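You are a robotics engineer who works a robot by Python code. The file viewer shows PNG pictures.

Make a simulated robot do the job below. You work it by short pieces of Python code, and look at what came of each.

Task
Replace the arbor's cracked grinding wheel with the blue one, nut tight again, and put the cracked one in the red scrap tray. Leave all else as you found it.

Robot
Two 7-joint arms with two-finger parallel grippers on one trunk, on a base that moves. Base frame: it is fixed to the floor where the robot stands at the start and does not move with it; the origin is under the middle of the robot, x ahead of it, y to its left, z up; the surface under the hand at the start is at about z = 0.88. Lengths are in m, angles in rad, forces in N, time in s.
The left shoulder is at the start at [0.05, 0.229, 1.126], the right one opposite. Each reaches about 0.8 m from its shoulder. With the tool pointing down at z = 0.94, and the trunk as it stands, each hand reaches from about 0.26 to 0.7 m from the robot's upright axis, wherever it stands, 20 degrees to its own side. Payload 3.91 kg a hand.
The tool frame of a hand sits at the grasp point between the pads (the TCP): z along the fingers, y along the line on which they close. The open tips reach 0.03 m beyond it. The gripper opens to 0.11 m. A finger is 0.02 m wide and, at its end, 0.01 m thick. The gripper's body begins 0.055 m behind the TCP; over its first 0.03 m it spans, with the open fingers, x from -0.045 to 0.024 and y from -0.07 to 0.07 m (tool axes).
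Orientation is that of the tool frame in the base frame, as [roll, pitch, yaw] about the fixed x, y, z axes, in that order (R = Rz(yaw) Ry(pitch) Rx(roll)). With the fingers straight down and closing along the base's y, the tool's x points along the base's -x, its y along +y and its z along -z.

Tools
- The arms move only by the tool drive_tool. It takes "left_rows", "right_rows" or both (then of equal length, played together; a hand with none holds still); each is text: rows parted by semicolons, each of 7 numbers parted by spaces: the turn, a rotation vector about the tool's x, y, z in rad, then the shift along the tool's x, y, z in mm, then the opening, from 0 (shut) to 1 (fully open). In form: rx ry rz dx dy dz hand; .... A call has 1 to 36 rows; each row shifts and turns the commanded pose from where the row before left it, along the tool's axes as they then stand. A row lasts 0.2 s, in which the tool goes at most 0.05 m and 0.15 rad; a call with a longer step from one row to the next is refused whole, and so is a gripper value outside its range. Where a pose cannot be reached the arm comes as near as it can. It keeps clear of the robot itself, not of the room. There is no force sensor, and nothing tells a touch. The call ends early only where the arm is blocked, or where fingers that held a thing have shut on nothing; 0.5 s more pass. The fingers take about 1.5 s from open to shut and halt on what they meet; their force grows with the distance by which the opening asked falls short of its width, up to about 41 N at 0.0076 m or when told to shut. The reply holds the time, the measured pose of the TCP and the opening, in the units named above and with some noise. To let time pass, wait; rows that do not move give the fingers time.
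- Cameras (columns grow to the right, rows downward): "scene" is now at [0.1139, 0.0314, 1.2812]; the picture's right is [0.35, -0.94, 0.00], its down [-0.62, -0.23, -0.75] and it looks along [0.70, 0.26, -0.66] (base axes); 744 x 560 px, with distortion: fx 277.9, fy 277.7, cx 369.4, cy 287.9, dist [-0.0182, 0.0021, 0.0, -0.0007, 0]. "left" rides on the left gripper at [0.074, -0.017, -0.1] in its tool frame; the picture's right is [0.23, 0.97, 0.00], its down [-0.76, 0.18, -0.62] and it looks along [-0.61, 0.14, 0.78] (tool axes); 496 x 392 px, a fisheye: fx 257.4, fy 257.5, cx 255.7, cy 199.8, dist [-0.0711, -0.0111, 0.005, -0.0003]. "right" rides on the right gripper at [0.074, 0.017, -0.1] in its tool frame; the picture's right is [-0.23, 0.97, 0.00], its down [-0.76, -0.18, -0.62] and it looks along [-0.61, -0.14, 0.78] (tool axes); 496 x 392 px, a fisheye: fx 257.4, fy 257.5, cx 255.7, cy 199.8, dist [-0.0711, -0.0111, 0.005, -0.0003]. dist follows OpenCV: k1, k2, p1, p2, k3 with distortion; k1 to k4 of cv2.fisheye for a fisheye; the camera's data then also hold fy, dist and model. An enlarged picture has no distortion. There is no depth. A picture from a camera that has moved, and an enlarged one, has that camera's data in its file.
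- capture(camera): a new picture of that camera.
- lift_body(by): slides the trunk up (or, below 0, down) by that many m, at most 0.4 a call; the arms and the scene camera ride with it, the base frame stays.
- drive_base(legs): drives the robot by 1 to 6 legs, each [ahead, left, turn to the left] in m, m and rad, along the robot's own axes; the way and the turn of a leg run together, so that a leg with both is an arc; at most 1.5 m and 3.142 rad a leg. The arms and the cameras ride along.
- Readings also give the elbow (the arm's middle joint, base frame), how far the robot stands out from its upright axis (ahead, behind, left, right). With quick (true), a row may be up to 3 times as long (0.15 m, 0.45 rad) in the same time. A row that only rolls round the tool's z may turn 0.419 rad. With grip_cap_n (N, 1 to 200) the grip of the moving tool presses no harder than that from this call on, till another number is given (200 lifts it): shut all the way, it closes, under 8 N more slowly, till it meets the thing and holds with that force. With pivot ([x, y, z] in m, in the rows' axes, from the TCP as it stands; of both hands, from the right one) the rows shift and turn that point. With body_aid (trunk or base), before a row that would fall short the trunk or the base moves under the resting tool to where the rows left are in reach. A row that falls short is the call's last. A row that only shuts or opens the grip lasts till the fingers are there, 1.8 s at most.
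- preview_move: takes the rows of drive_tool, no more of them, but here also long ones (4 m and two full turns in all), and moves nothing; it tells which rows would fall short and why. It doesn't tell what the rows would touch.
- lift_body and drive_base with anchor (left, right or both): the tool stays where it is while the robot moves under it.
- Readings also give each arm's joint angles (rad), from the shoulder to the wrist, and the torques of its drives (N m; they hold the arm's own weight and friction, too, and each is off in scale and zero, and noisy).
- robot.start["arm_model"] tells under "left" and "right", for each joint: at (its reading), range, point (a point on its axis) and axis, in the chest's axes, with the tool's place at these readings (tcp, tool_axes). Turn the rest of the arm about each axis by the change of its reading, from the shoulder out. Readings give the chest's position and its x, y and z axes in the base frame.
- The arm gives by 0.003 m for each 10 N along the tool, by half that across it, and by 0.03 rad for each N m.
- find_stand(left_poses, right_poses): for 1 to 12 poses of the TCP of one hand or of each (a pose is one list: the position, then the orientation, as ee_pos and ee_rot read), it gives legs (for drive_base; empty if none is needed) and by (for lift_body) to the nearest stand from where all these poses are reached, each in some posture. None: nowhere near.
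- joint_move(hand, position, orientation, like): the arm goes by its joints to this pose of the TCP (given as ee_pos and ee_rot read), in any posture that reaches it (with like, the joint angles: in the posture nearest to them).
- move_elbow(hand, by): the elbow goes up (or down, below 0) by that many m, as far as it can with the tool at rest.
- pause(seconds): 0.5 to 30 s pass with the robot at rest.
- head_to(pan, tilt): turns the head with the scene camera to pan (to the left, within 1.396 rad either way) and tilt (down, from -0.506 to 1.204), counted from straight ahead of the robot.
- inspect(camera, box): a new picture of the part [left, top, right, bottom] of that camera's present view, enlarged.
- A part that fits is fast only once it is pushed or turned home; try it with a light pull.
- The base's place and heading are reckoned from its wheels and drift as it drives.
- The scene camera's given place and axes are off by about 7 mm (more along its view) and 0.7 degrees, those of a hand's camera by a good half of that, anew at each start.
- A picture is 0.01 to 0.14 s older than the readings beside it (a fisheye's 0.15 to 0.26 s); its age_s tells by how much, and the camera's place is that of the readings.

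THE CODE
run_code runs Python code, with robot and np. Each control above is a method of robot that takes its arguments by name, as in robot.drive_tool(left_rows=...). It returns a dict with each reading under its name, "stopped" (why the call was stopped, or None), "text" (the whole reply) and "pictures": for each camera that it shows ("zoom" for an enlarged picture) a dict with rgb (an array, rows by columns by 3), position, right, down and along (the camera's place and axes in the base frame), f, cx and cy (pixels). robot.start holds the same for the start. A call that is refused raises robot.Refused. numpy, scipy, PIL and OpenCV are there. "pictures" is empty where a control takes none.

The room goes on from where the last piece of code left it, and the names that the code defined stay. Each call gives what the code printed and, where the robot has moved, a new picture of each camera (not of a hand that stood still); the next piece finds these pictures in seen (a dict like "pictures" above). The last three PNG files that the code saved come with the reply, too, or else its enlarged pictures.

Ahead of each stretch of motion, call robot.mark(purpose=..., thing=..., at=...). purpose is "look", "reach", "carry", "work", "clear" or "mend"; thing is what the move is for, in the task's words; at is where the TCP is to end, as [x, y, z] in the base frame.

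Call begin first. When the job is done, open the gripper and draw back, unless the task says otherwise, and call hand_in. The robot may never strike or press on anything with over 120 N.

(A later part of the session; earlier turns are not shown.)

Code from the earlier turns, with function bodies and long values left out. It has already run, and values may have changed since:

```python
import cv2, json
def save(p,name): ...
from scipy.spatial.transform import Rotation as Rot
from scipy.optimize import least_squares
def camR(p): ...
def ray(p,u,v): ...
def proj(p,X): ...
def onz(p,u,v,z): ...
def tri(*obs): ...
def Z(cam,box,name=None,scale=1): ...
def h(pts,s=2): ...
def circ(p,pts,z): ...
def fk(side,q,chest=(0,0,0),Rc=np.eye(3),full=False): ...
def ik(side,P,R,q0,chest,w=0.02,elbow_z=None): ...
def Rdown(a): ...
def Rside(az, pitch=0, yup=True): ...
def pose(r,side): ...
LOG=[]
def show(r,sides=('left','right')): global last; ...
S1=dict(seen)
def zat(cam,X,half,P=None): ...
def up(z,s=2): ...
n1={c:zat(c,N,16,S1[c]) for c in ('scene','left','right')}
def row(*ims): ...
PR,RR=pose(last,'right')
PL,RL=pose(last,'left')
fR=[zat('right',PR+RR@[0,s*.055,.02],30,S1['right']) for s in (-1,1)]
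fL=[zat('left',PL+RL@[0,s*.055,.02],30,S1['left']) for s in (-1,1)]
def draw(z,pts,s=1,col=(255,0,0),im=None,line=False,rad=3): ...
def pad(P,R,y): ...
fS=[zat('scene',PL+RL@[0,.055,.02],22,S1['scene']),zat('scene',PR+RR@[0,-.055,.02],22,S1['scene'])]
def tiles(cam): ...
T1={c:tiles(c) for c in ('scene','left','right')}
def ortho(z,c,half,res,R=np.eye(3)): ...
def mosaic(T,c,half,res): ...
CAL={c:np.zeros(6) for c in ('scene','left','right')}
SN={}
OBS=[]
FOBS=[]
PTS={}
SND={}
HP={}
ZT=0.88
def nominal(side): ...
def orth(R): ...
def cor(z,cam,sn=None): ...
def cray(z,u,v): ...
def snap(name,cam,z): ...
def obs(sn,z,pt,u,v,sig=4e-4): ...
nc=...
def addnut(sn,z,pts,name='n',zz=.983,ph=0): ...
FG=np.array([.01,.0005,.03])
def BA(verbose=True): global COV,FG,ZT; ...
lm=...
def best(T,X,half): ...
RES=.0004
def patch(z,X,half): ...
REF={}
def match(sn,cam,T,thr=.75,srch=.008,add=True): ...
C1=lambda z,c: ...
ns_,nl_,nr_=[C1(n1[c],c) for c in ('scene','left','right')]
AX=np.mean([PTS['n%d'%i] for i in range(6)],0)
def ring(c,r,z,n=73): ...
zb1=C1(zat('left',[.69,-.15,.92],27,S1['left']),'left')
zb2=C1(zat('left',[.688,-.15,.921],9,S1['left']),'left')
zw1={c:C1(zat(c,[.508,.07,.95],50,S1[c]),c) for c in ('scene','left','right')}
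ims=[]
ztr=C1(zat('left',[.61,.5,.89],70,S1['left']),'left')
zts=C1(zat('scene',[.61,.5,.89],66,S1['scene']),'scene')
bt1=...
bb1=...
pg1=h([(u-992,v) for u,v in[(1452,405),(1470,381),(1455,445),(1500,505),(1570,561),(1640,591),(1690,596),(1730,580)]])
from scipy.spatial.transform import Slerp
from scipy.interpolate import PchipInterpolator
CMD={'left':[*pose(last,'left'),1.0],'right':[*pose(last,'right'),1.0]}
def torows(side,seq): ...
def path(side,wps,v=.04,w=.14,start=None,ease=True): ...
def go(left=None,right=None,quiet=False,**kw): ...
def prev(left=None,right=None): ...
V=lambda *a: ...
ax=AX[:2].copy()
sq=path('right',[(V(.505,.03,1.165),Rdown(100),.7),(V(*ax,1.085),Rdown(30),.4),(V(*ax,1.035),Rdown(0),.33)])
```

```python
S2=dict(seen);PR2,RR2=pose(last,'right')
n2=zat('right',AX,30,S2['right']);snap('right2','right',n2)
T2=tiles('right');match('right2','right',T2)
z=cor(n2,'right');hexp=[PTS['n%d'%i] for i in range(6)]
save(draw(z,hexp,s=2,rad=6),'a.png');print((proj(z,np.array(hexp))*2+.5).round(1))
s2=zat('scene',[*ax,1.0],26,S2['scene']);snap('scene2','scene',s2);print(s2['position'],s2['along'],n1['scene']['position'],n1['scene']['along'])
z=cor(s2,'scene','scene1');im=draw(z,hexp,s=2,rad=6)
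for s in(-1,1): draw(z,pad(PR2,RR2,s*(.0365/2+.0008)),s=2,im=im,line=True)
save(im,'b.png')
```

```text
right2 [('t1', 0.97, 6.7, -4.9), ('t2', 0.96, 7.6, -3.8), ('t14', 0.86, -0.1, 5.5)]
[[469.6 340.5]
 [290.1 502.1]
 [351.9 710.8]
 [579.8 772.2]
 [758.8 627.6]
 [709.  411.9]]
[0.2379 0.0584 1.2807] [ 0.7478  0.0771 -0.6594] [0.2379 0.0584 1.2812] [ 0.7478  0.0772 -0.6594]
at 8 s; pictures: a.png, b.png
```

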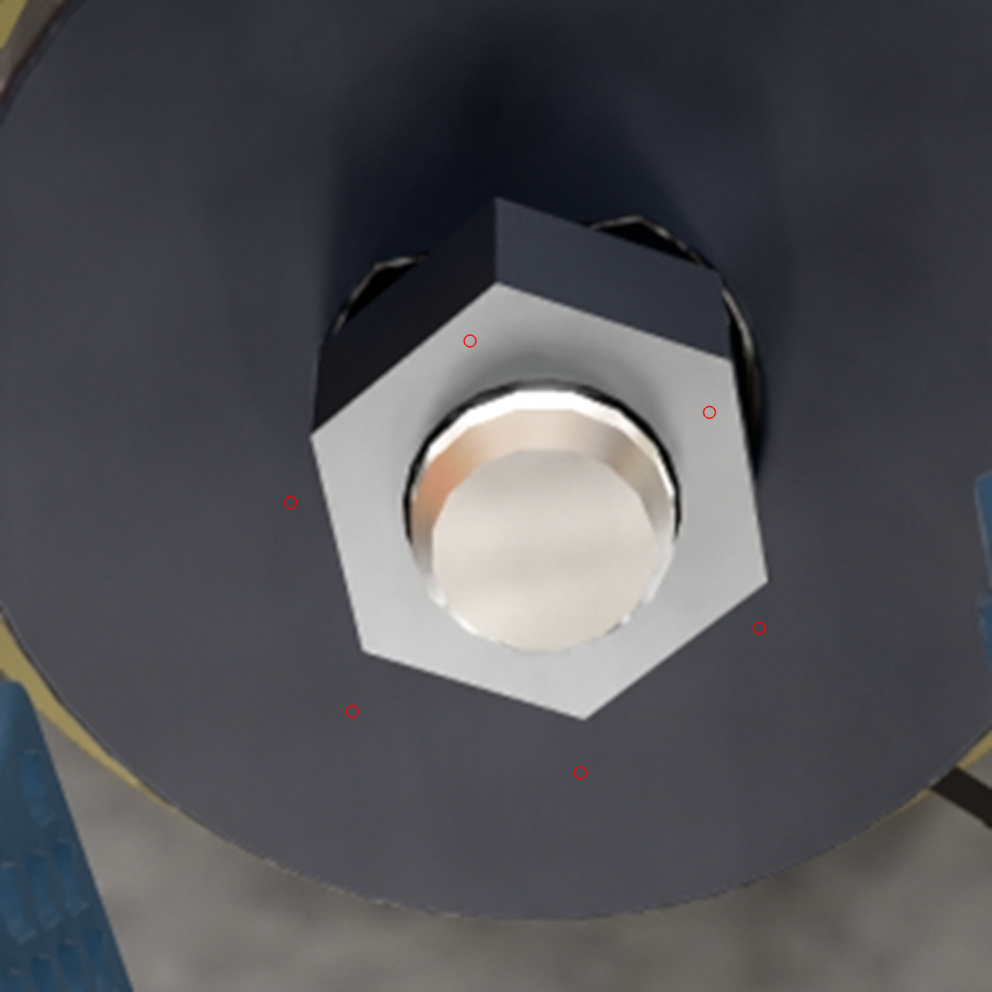

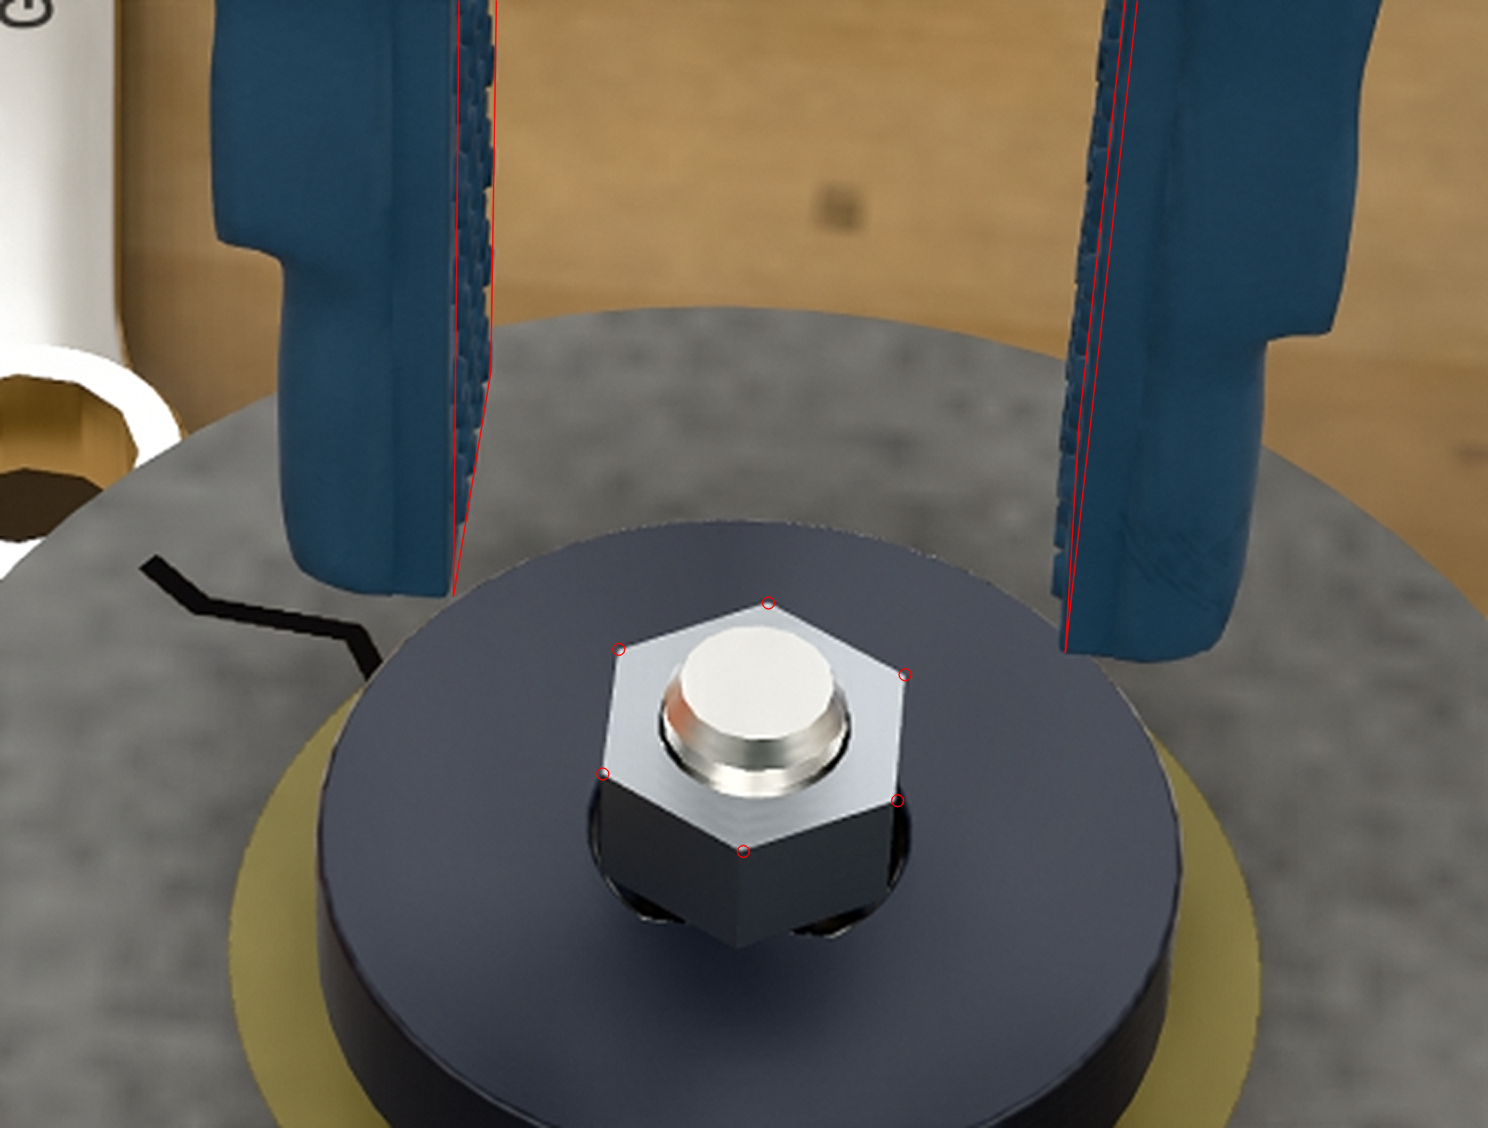

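```python
OBS[:]=[o for o in OBS if o[0]!='right2'];SN.pop('scene2')
r=robot.pause(seconds=0.5);show(r,('right',));PR2,RR2=pose(last,'right')
n2=zat('right',AX,30);snap('right2','right',n2)
T2=tiles('right');match('right2','right',T2)
z=cor(n2,'right')
save(draw(z,hexp,s=2,rad=6),'a.png');print((proj(z,np.array(hexp))*2+.5).round(1))
```

```text
t 8.3 stopped None chest [0.1181, 0.0484, 1.1246] base [0.1199, 0.0462, 0.005]
right [0.5082, 0.0705, 1.0366] [-3.139, 0.002, 0.001] gap 0.0365 elbow [0.3796, -0.1724, 1.354]
   q [2.429, 0.026, -2.211, 1.698, -0.649, 1.084, 1.126] tau [10.8, 3.36, 3.21, -4.69, -0.08, -0.05, -0.03]
right2 [('t1', 0.98, 1.8, -0.5), ('t2', 0.97, 1.7, -0.7), ('t3', 0.96, 2.0, -0.0), ('t8', 0.98, 1.1, -1.5), ('t9', 0.98, 1.2, -2.0), ('t14', 0.87, 2.3, -1.7), ('t17', 0.92, 1.0, -2.8)]
[[471.5 337.6]
 [291.9 498.9]
 [353.1 707.7]
 [580.7 769.5]
 [759.8 625.2]
 [710.5 409.4]]
at 8 s; pictures: scene, a.png
```

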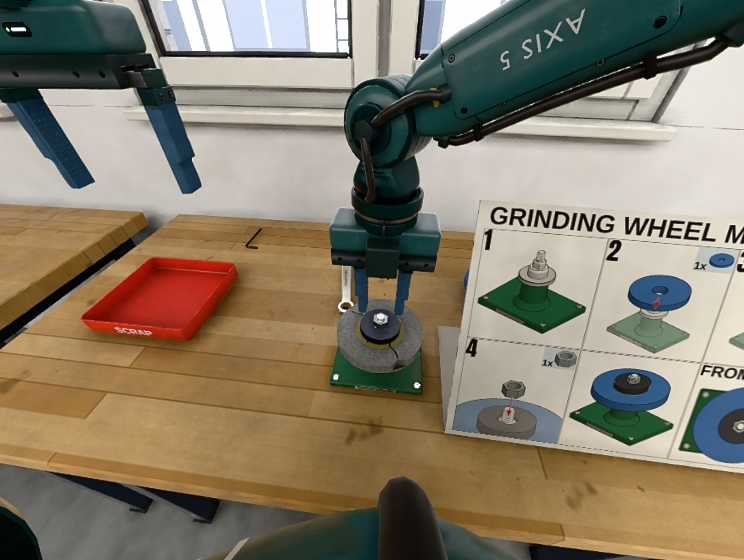

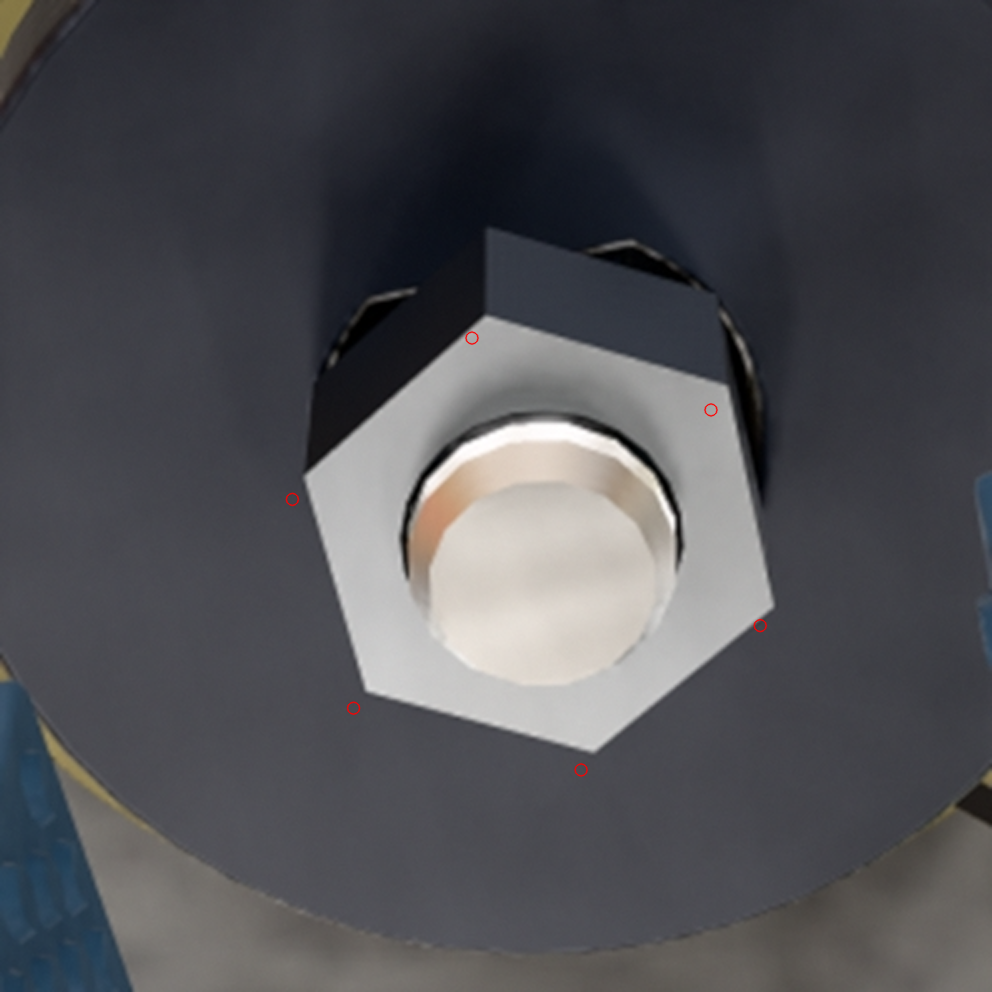

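```python
addnut('right2',n2,h([(486,315),(304,475),(366,691),(594,752),(774,607),(727,385)]))
HP['R2']=(PR2,RR2);snap('scene2','scene',s2)
addnut('scene2',s2,h([(768,602),(618,650),(603,774),(743,850),(897,801),(905,675)]))
for s,(u,v) in zip((-1,1),h([(452,596),(1065,653)])): FOBS.append(('scene2','R2',-1,s,.0365,cray(s2,u,v)))
res=BA()
AX=np.mean([PTS['n%d'%i] for i in range(6)],0)
# the nut as the hand camera alone sees it, in the tool frame
def toolcam(z,side):
    p,R=nominal(side);o=dict(z);o['position']=p;o['right'],o['down'],o['along']=R.T;return cor(o,side)
def hexfit(z,pts,x0):
    def f(x):
        X=np.array([[x[0]+.01097*np.cos(x[3]+k*np.pi/3),x[1]+.01097*np.sin(x[3]+k*np.pi/3),x[2]] for k in range(6)]);uv=proj(z,X)
        return np.concatenate([uv[np.argmin(np.linalg.norm(uv-p,axis=1))]-p for p in np.array(pts)])
    s=least_squares(f,x0,x_scale=[1e-3,1e-3,1e-3,.05]);return s.x,np.abs(s.fun).max()
print(hexfit(toolcam(n2,'right'),h([(486,315),(304,475),(366,691),(594,752),(774,607),(727,385)]),[0,0,.05,0]), RR2.T@(AX-PR2))
```

```text
scene [ -0.4955  -2.1994  11.0861  -7.1138   0.1037 -14.7445] sd [0.6 0.6 0.7 1.3 1.5 1.4]
left [-2.2399  0.8535 -0.8106 -4.7862  0.9615 -0.1192] sd [0.3 0.4 0.6 1.4 1.5 1.3]
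right [-1.9904 -1.0097 -0.6778  2.2     5.4226  0.8725] sd [0.2 0.4 0.6 1.1 1.1 1.1]
FG [0.0097 0.0006 0.03  ] ZT 0.8804386543192634 0.0007320021663268821 n 89 med 0.4224541761422346 bad []
finger res [0.2 0.6 0.4 0.4 0.5 1.1 0.7 0.8 1.2 0.4 0.8 0.7 0.1 0.6]
nut [0.5087 0.0705 0.9862] sd [0.0003 0.0002 0.0006] diag [np.float64(21.99), np.float64(22.09), np.float64(21.96)]
(array([0.0008, 0.0003, 0.0503, 0.0029]), np.float64(0.5811359377682379)) [0.0006 0.0002 0.0504]
at 8 s; pictures: none, as the robot has not moved
```

```python
ax=AX[:2].copy()
robot.mark(purpose='reach',thing='nut',at=[*ax,1.008])
P=V(ax[0]-.0001,ax[1]+.0002,1.0068)
r=go(right=path('right',[(P,Rdown(0),.27)],v=.015)+[(P,Rdown(0),0)])
robot.mark(purpose='work',thing='nut',at=[*ax,1.008])
r=go(right=[(P,Rdown(a),0) for a in (2,5,8)])
save(row(zat('scene',AX,20),zat('right',AX,40)),'a.png')
```

```text
t 9.7 stopped None chest [0.1181, 0.0484, 1.1246] base [0.1199, 0.0462, 0.005]
right [0.5073, 0.0684, 1.0064] [-3.141, 0.004, 0.004] gap 0.018 elbow [0.3891, -0.1655, 1.3436]
   q [2.388, 0.003, -2.243, 1.724, -0.682, 1.012, 1.148] tau [10.83, 2.53, 3.43, -4.76, -0.13, 0.01, 0.06]
   right err mm [-1.3 -2.3 -0.4] deg [0.03 0.23 0.23] gap 0.018 tau 
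t 10.6 stopped None chest [0.1179, 0.0482, 1.1256] base [0.1199, 0.0462, 0.005]
right [0.5072, 0.0685, 1.0064] [3.14, 0.005, 0.12] gap 0.0187 elbow [0.3917, -0.1642, 1.3404]
   q [2.379, 0.003, -2.238, 1.721, -0.693, 1.018, 1.037] tau [10.56, 2.5, 4.72, -4.55, -0.33, -0.53, -0.59]
   right err mm [-1.4 -2.2 -0.4] deg [-0.13  0.27 -1.12] gap 0.0187 tau
at 11 s; pictures: scene, right, a.png
```

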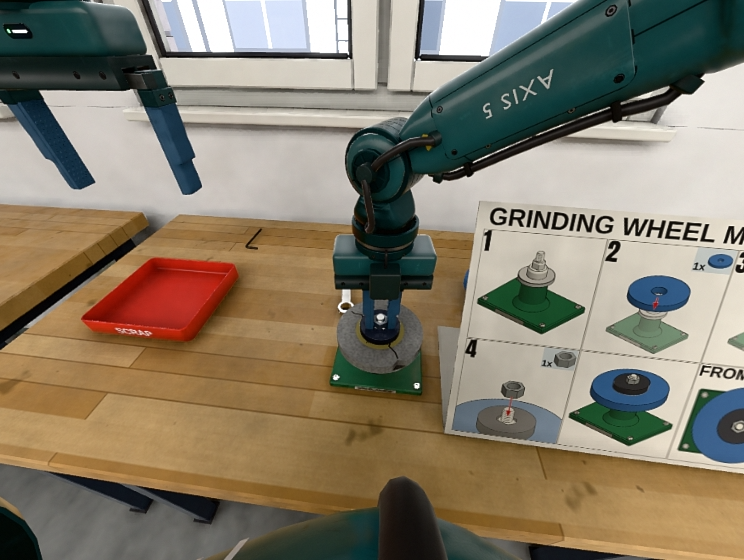

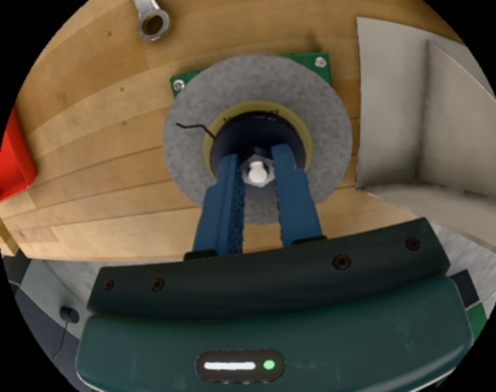

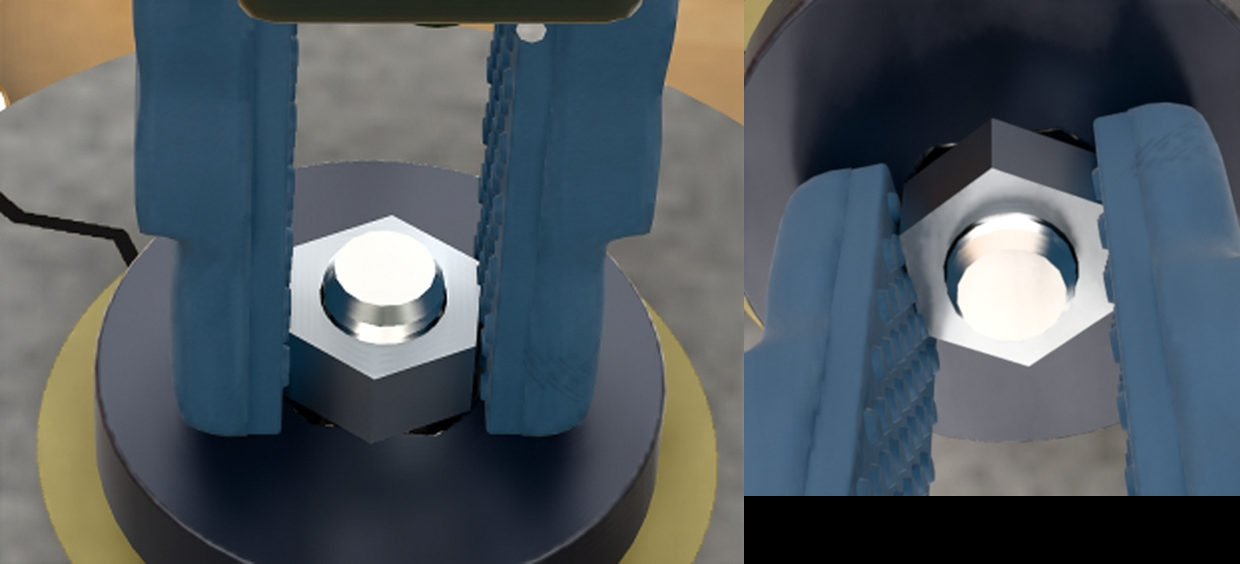

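```python
for L in LOG[1:]:
    Rc=np.array(L['chest axes']).T
    p,R=fk('right',L['right_joint angles'],np.array(L['chest position']),Rc);print(L['time_s'],p,L['right_ee_pos'],((p-L['right_ee_pos'])*1e3).round(1),L['chest axes'])
s3=zat('scene',AX,20);n3=zat('right',AX,40)
PR3,RR3=pose(last,'right');p,R=nominal('right')
def tcp_from_cam(z,side):
    p,R=nominal(side);Rt=orth(camR(z))@R.T;return z['position']-Rt@p,Rt
print('from cam',tcp_from_cam(n3,'right')[0],tcp_from_cam(n2,'right')[0],tcp_from_cam(n1['right'],'right')[0],PR,s3['position'])
z=cor(s3,'scene','scene2');im=draw(z,hexp,s=2,rad=6)
for s in(-1,1): draw(z,pad(PR3,RR3,s*(.0187/2+.0006)),s=2,im=im,line=True)
save(im,'a.png');save(draw(cor(n3,'right'),hexp,s=2,rad=6),'b.png')
```

```text
2.8 [ 0.5117 -0.0875  1.1784] [0.5126, -0.0876, 1.1786] [-0.9  0.1 -0.2] [[1.0, 0.0022, 0.0], [-0.0022, 1.0, 0.0], [0.0, 0.0, 1.0]]
7.8 [0.5078 0.0698 1.0354] [0.5083, 0.0704, 1.0364] [-0.5 -0.6 -1. ] [[1.0, 0.0022, 0.0], [-0.0022, 1.0, 0.0], [0.0, 0.0, 1.0]]
8.3 [0.5074 0.0695 1.0353] [0.5082, 0.0705, 1.0366] [-0.8 -1.  -1.3] [[1.0, 0.0022, 0.0], [-0.0022, 1.0, 0.0], [0.0, 0.0, 1.0]]
9.7 [0.5074 0.0695 1.0061] [0.5073, 0.0684, 1.0064] [ 0.1  1.1 -0.3] [[1.0, 0.0022, 0.0], [-0.0022, 1.0, 0.0], [0.0, 0.0, 1.0]]
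10.6 [0.5074 0.0695 1.0056] [0.5072, 0.0685, 1.0064] [ 0.2  1.  -0.8] [[1.0, 0.002, 0.0002], [-0.002, 1.0, 0.0002], [-0.0002, -0.0002, 1.0]]
from cam [0.5079 0.0701 1.0073] [0.5084 0.07   1.0375] [ 0.5132 -0.0863  1.1782] [ 0.5126 -0.0876  1.1786] [0.2376 0.0581 1.2817]
at 11 s; pictures: a.png, b.png
```

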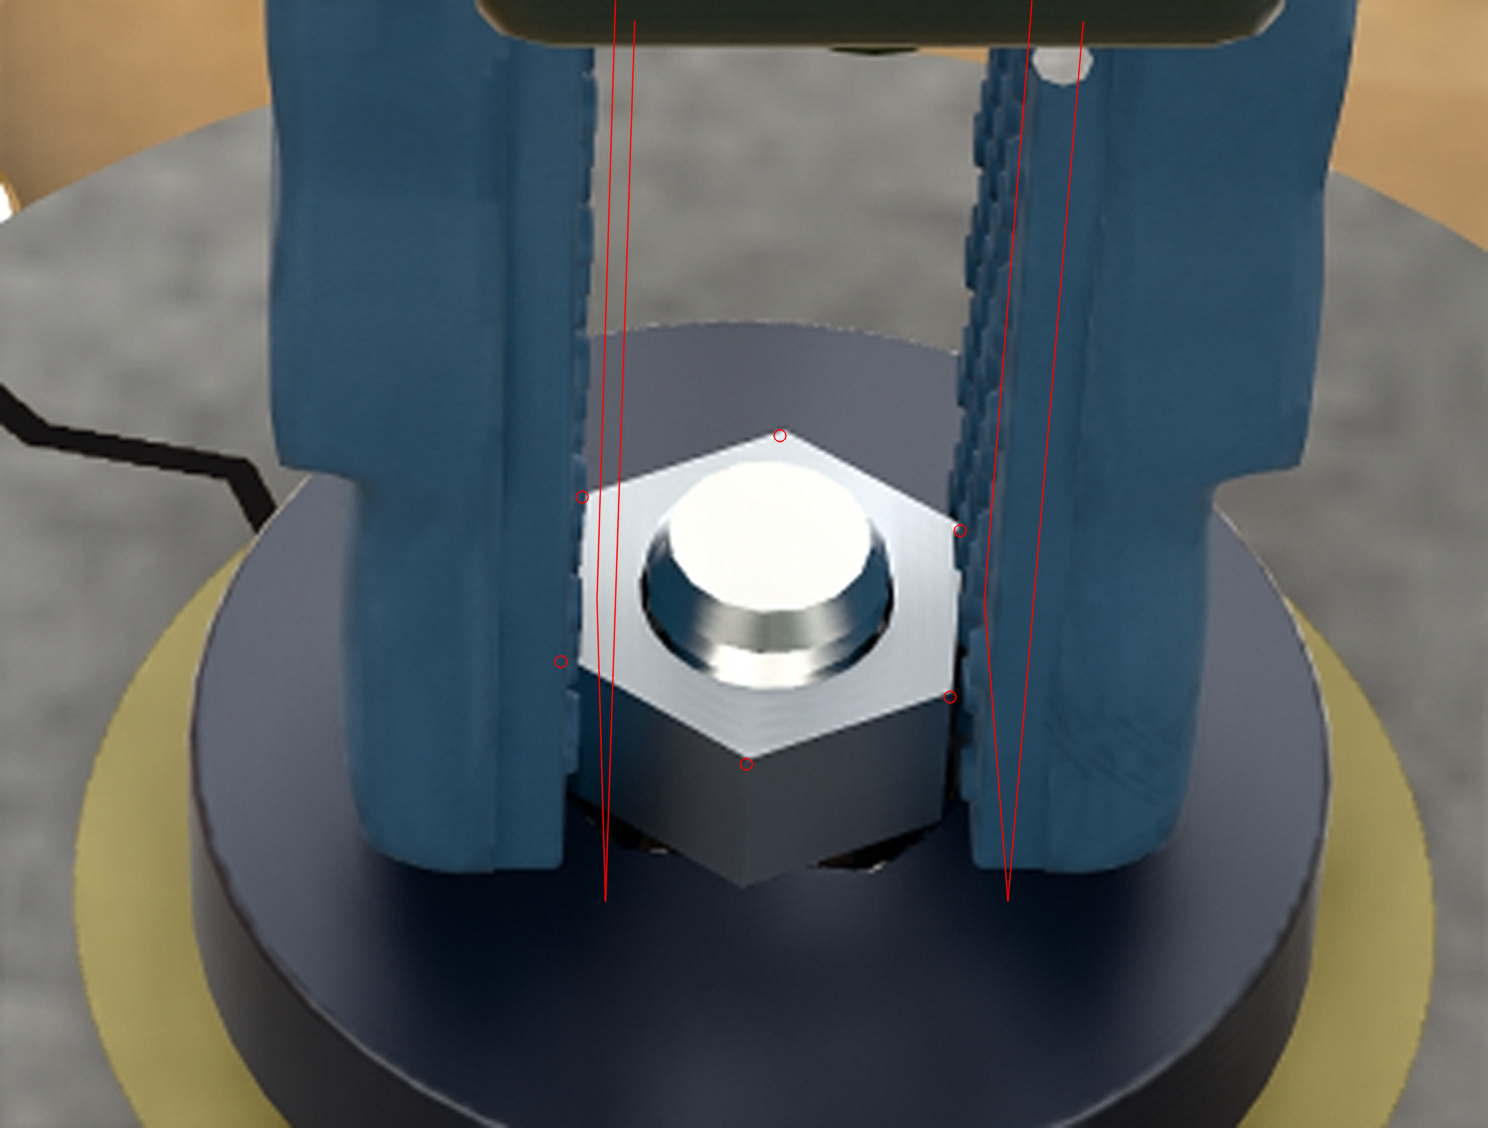

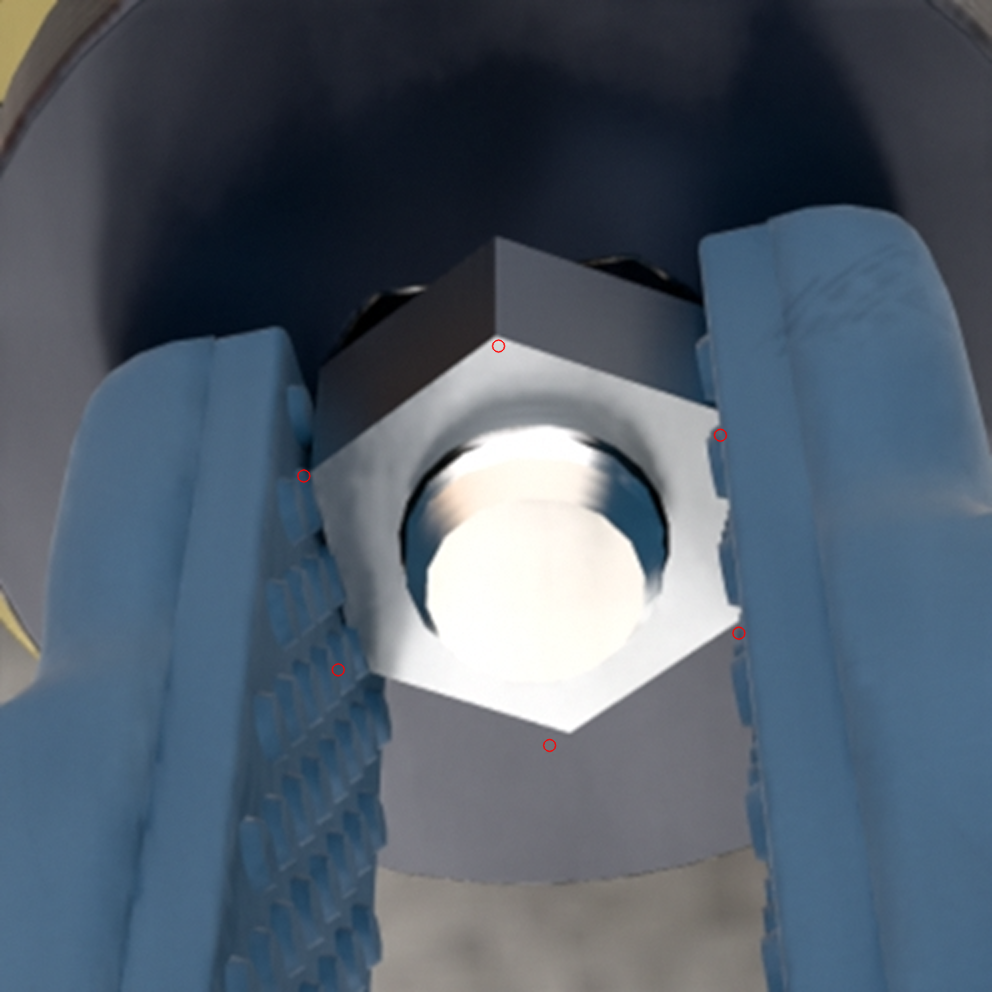

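```python
def fkr(r,side):
    return fk(side,r[side+'_joint angles'],np.array(r['chest position']),orth(np.array(r['chest axes']).T))
r=go(right=[(P,Rdown(a),0) for a in (11,14)],quiet=True)
r=go(right=[(P,Rdown(a),0) for a in (17,20)],quiet=True)
def nutview(name='a.png',zz=None):
    z=cor(zat('scene',AX,20),'scene','scene2');zl=cor(zat('left',AX,16),'left','left1')
    save(row(draw(z,hexp),draw(zl,hexp),zat('right',AX,40)),name);return z
z=nutview()
```

```text
t 11.3 stopped None chest [0.118, 0.0482, 1.1256] base [0.1199, 0.0462, 0.005]
   right err mm [-0.9 -2.3 -0.5] deg [-0.1  -0.2  -0.59] gap 0.0196 tau [10.7, 2.21, 4.85, -4.49, -0.18, -0.63, -0.53]
t 12.0 stopped None chest [0.1181, 0.0482, 1.1256] base [0.1199, 0.0462, 0.005]
   right err mm [-1.  -2.3 -0.5] deg [ 0.05 -0.04 -0.58] gap 0.0204 tau [10.65, 2.21, 5.12, -4.32, -0.1, -0.79, -0.39]
at 12 s; pictures: scene, right, a.png
```

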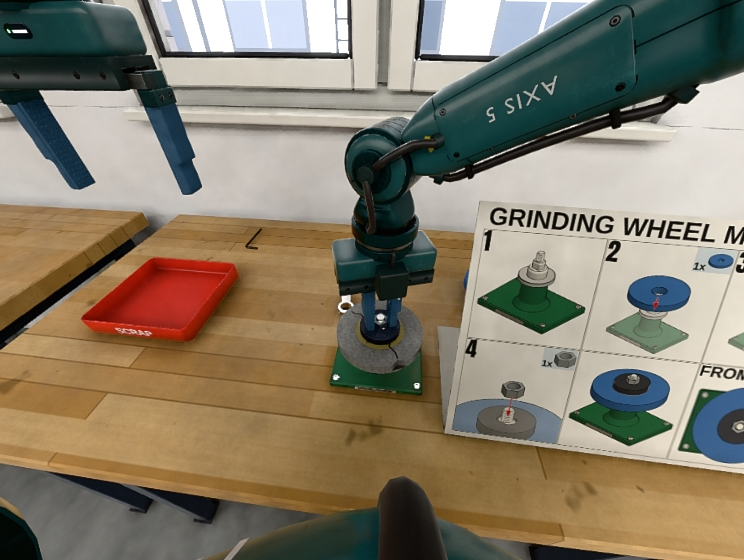

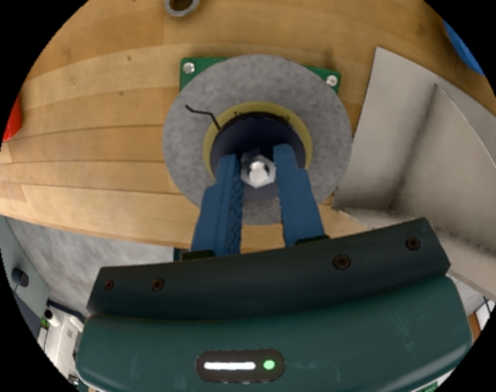

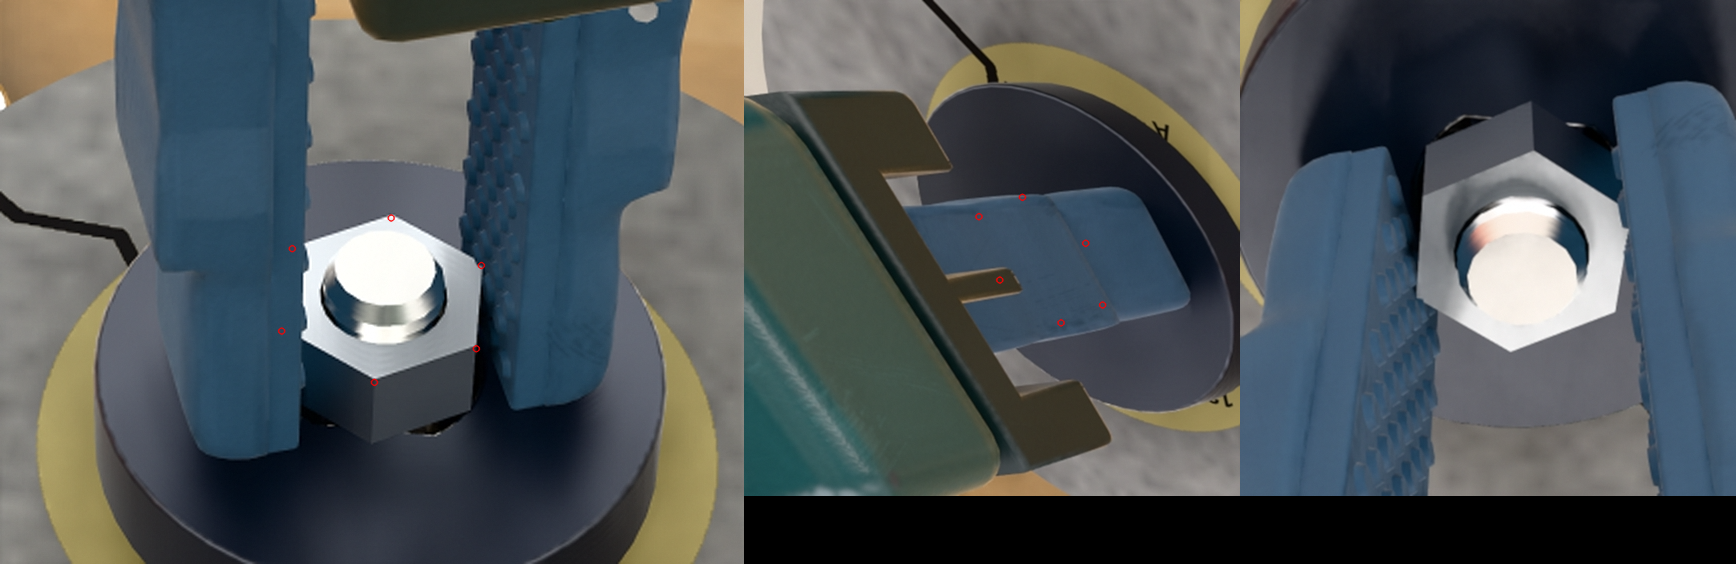

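```python
r=go(right=[(P,Rdown(a),0) for a in (13,5,-1,-4)],quiet=True)
r=go(right=[(P,Rdown(a),0) for a in (-7,-9)],quiet=True)
z=nutview()
```

```text
t 13.1 stopped None chest [0.1183, 0.0481, 1.1256] base [0.1199, 0.0462, 0.005]
   right err mm [-0.9 -2.1 -0.5] deg [-0.21 -0.05  1.54] gap 0.0183 tau [11.23, 2.7, 3.68, -5.99, 0.53, -0.57, 0.62]
t 13.8 stopped None chest [0.1182, 0.0481, 1.1256] base [0.1199, 0.0462, 0.005]
   right err mm [-1.3 -2.1 -0.5] deg [-0.07  0.18  1.67] gap 0.0189 tau [11.52, 3.41, 3.8, -5.18, 0.63, -0.72, 0.59]
at 14 s; pictures: scene, right, a.png
```

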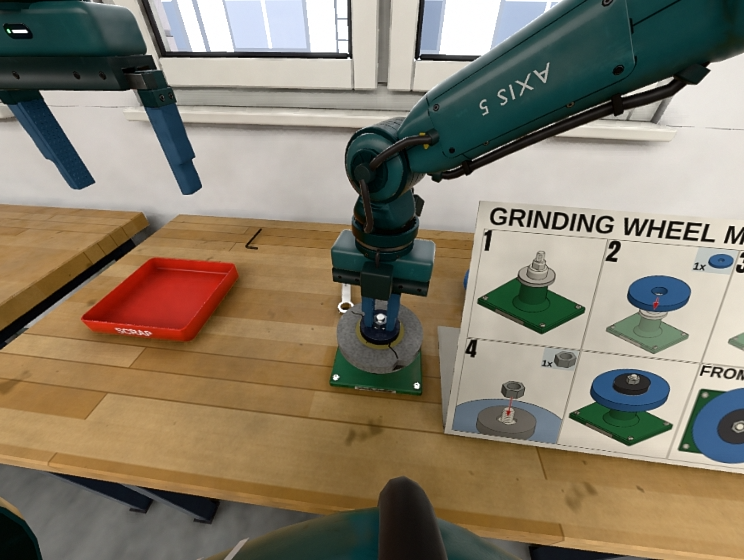

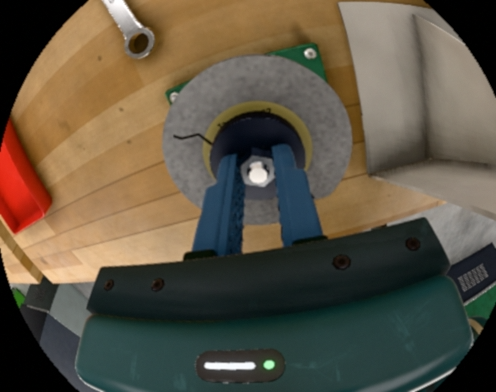

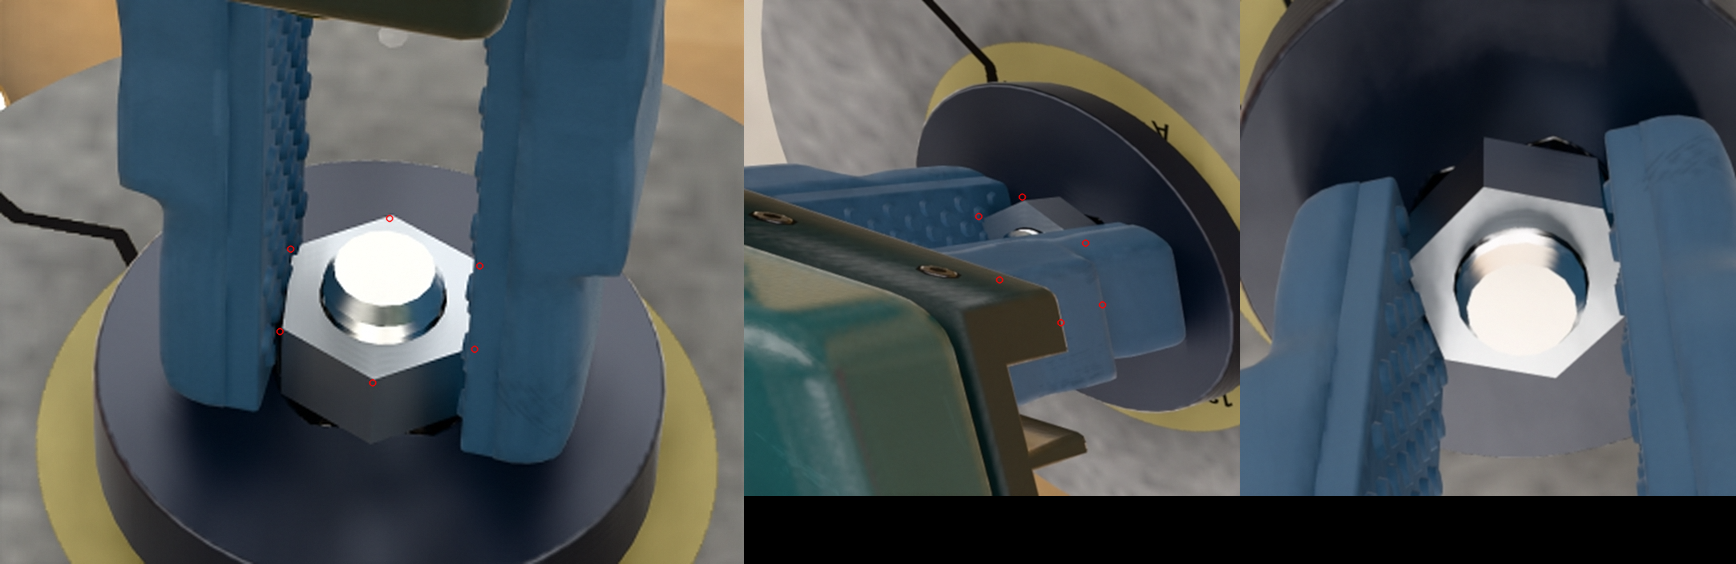

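```python
RG=[.613,.143,.89];OE=[.812,.178,.887]
g={c:cor(zat(c,RG,{'scene':14,'left':15,'right':22}[c]),c,{'scene':'scene2','left':'left1','right':None}[c]) for c in ('scene','left','right')}
o={c:cor(zat(c,OE,{'scene':12,'left':16}[c]),c,{'scene':'scene2','left':'left1'}[c]) for c in ('scene','left')}
save(row(*g.values()),'a.png');save(row(*o.values()),'b.png')
sw=cor(zat('scene',[.70,.16,.885],38),'scene','scene2')
save(row(*[ortho(z,[.613,.143,.892],.025,.0001)[0] for z in g.values()]),'c.png')
```

```text
at 14 s; pictures: a.png, b.png, c.png
```

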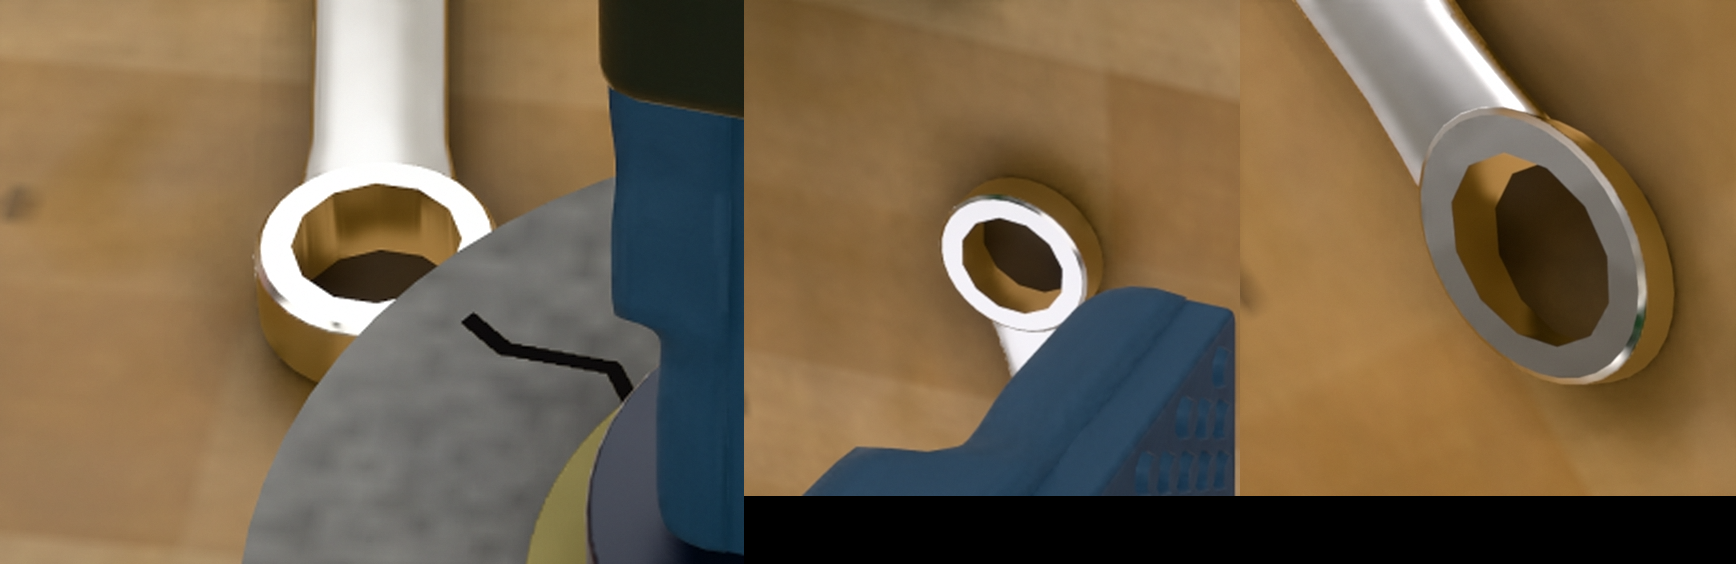

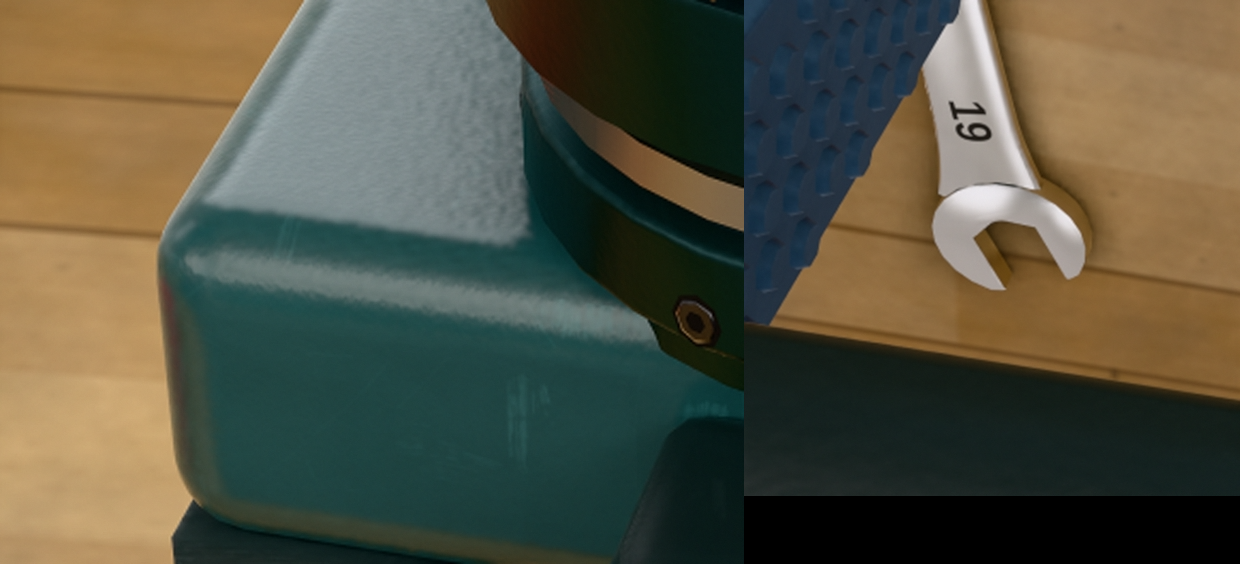

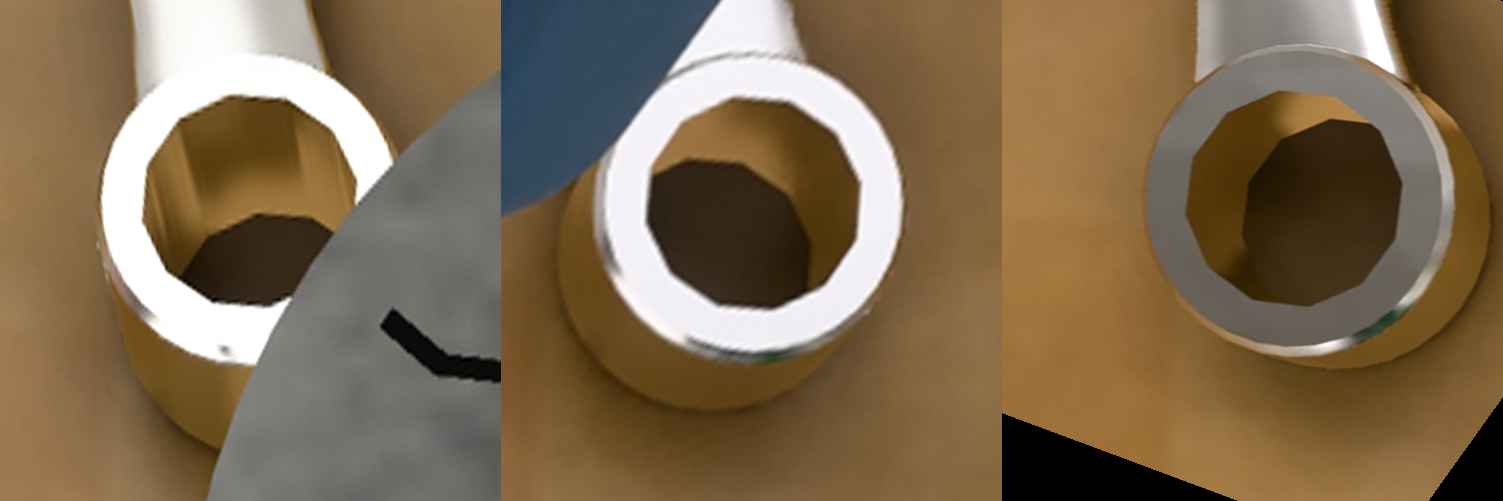

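```python
oe=cor(zat('left',[.815,.178,.887],9),'left','left1')
TS=[cor(z,'scene','scene1') for z in T1['scene']]
zsb=best(TS,[.81,.178,.889],.03)
save(row(ortho(oe,[.815,.178,.889],.035,.0001)[0],ortho(zsb,[.815,.178,.889],.035,.0001)[0]),'a.png')
save(row(mosaic(TS,[.72,.16,.888],(.13,.05),.00025),mosaic([cor(z,'left','left1') for z in T1['left']],[.72,.16,.888],(.13,.05),.00025),mosaic([cor(z,'right','right1') for z in T1['right']],[.72,.16,.888],(.13,.05),.00025)),'b.png')
```

```text
at 14 s; pictures: a.png, b.png
```

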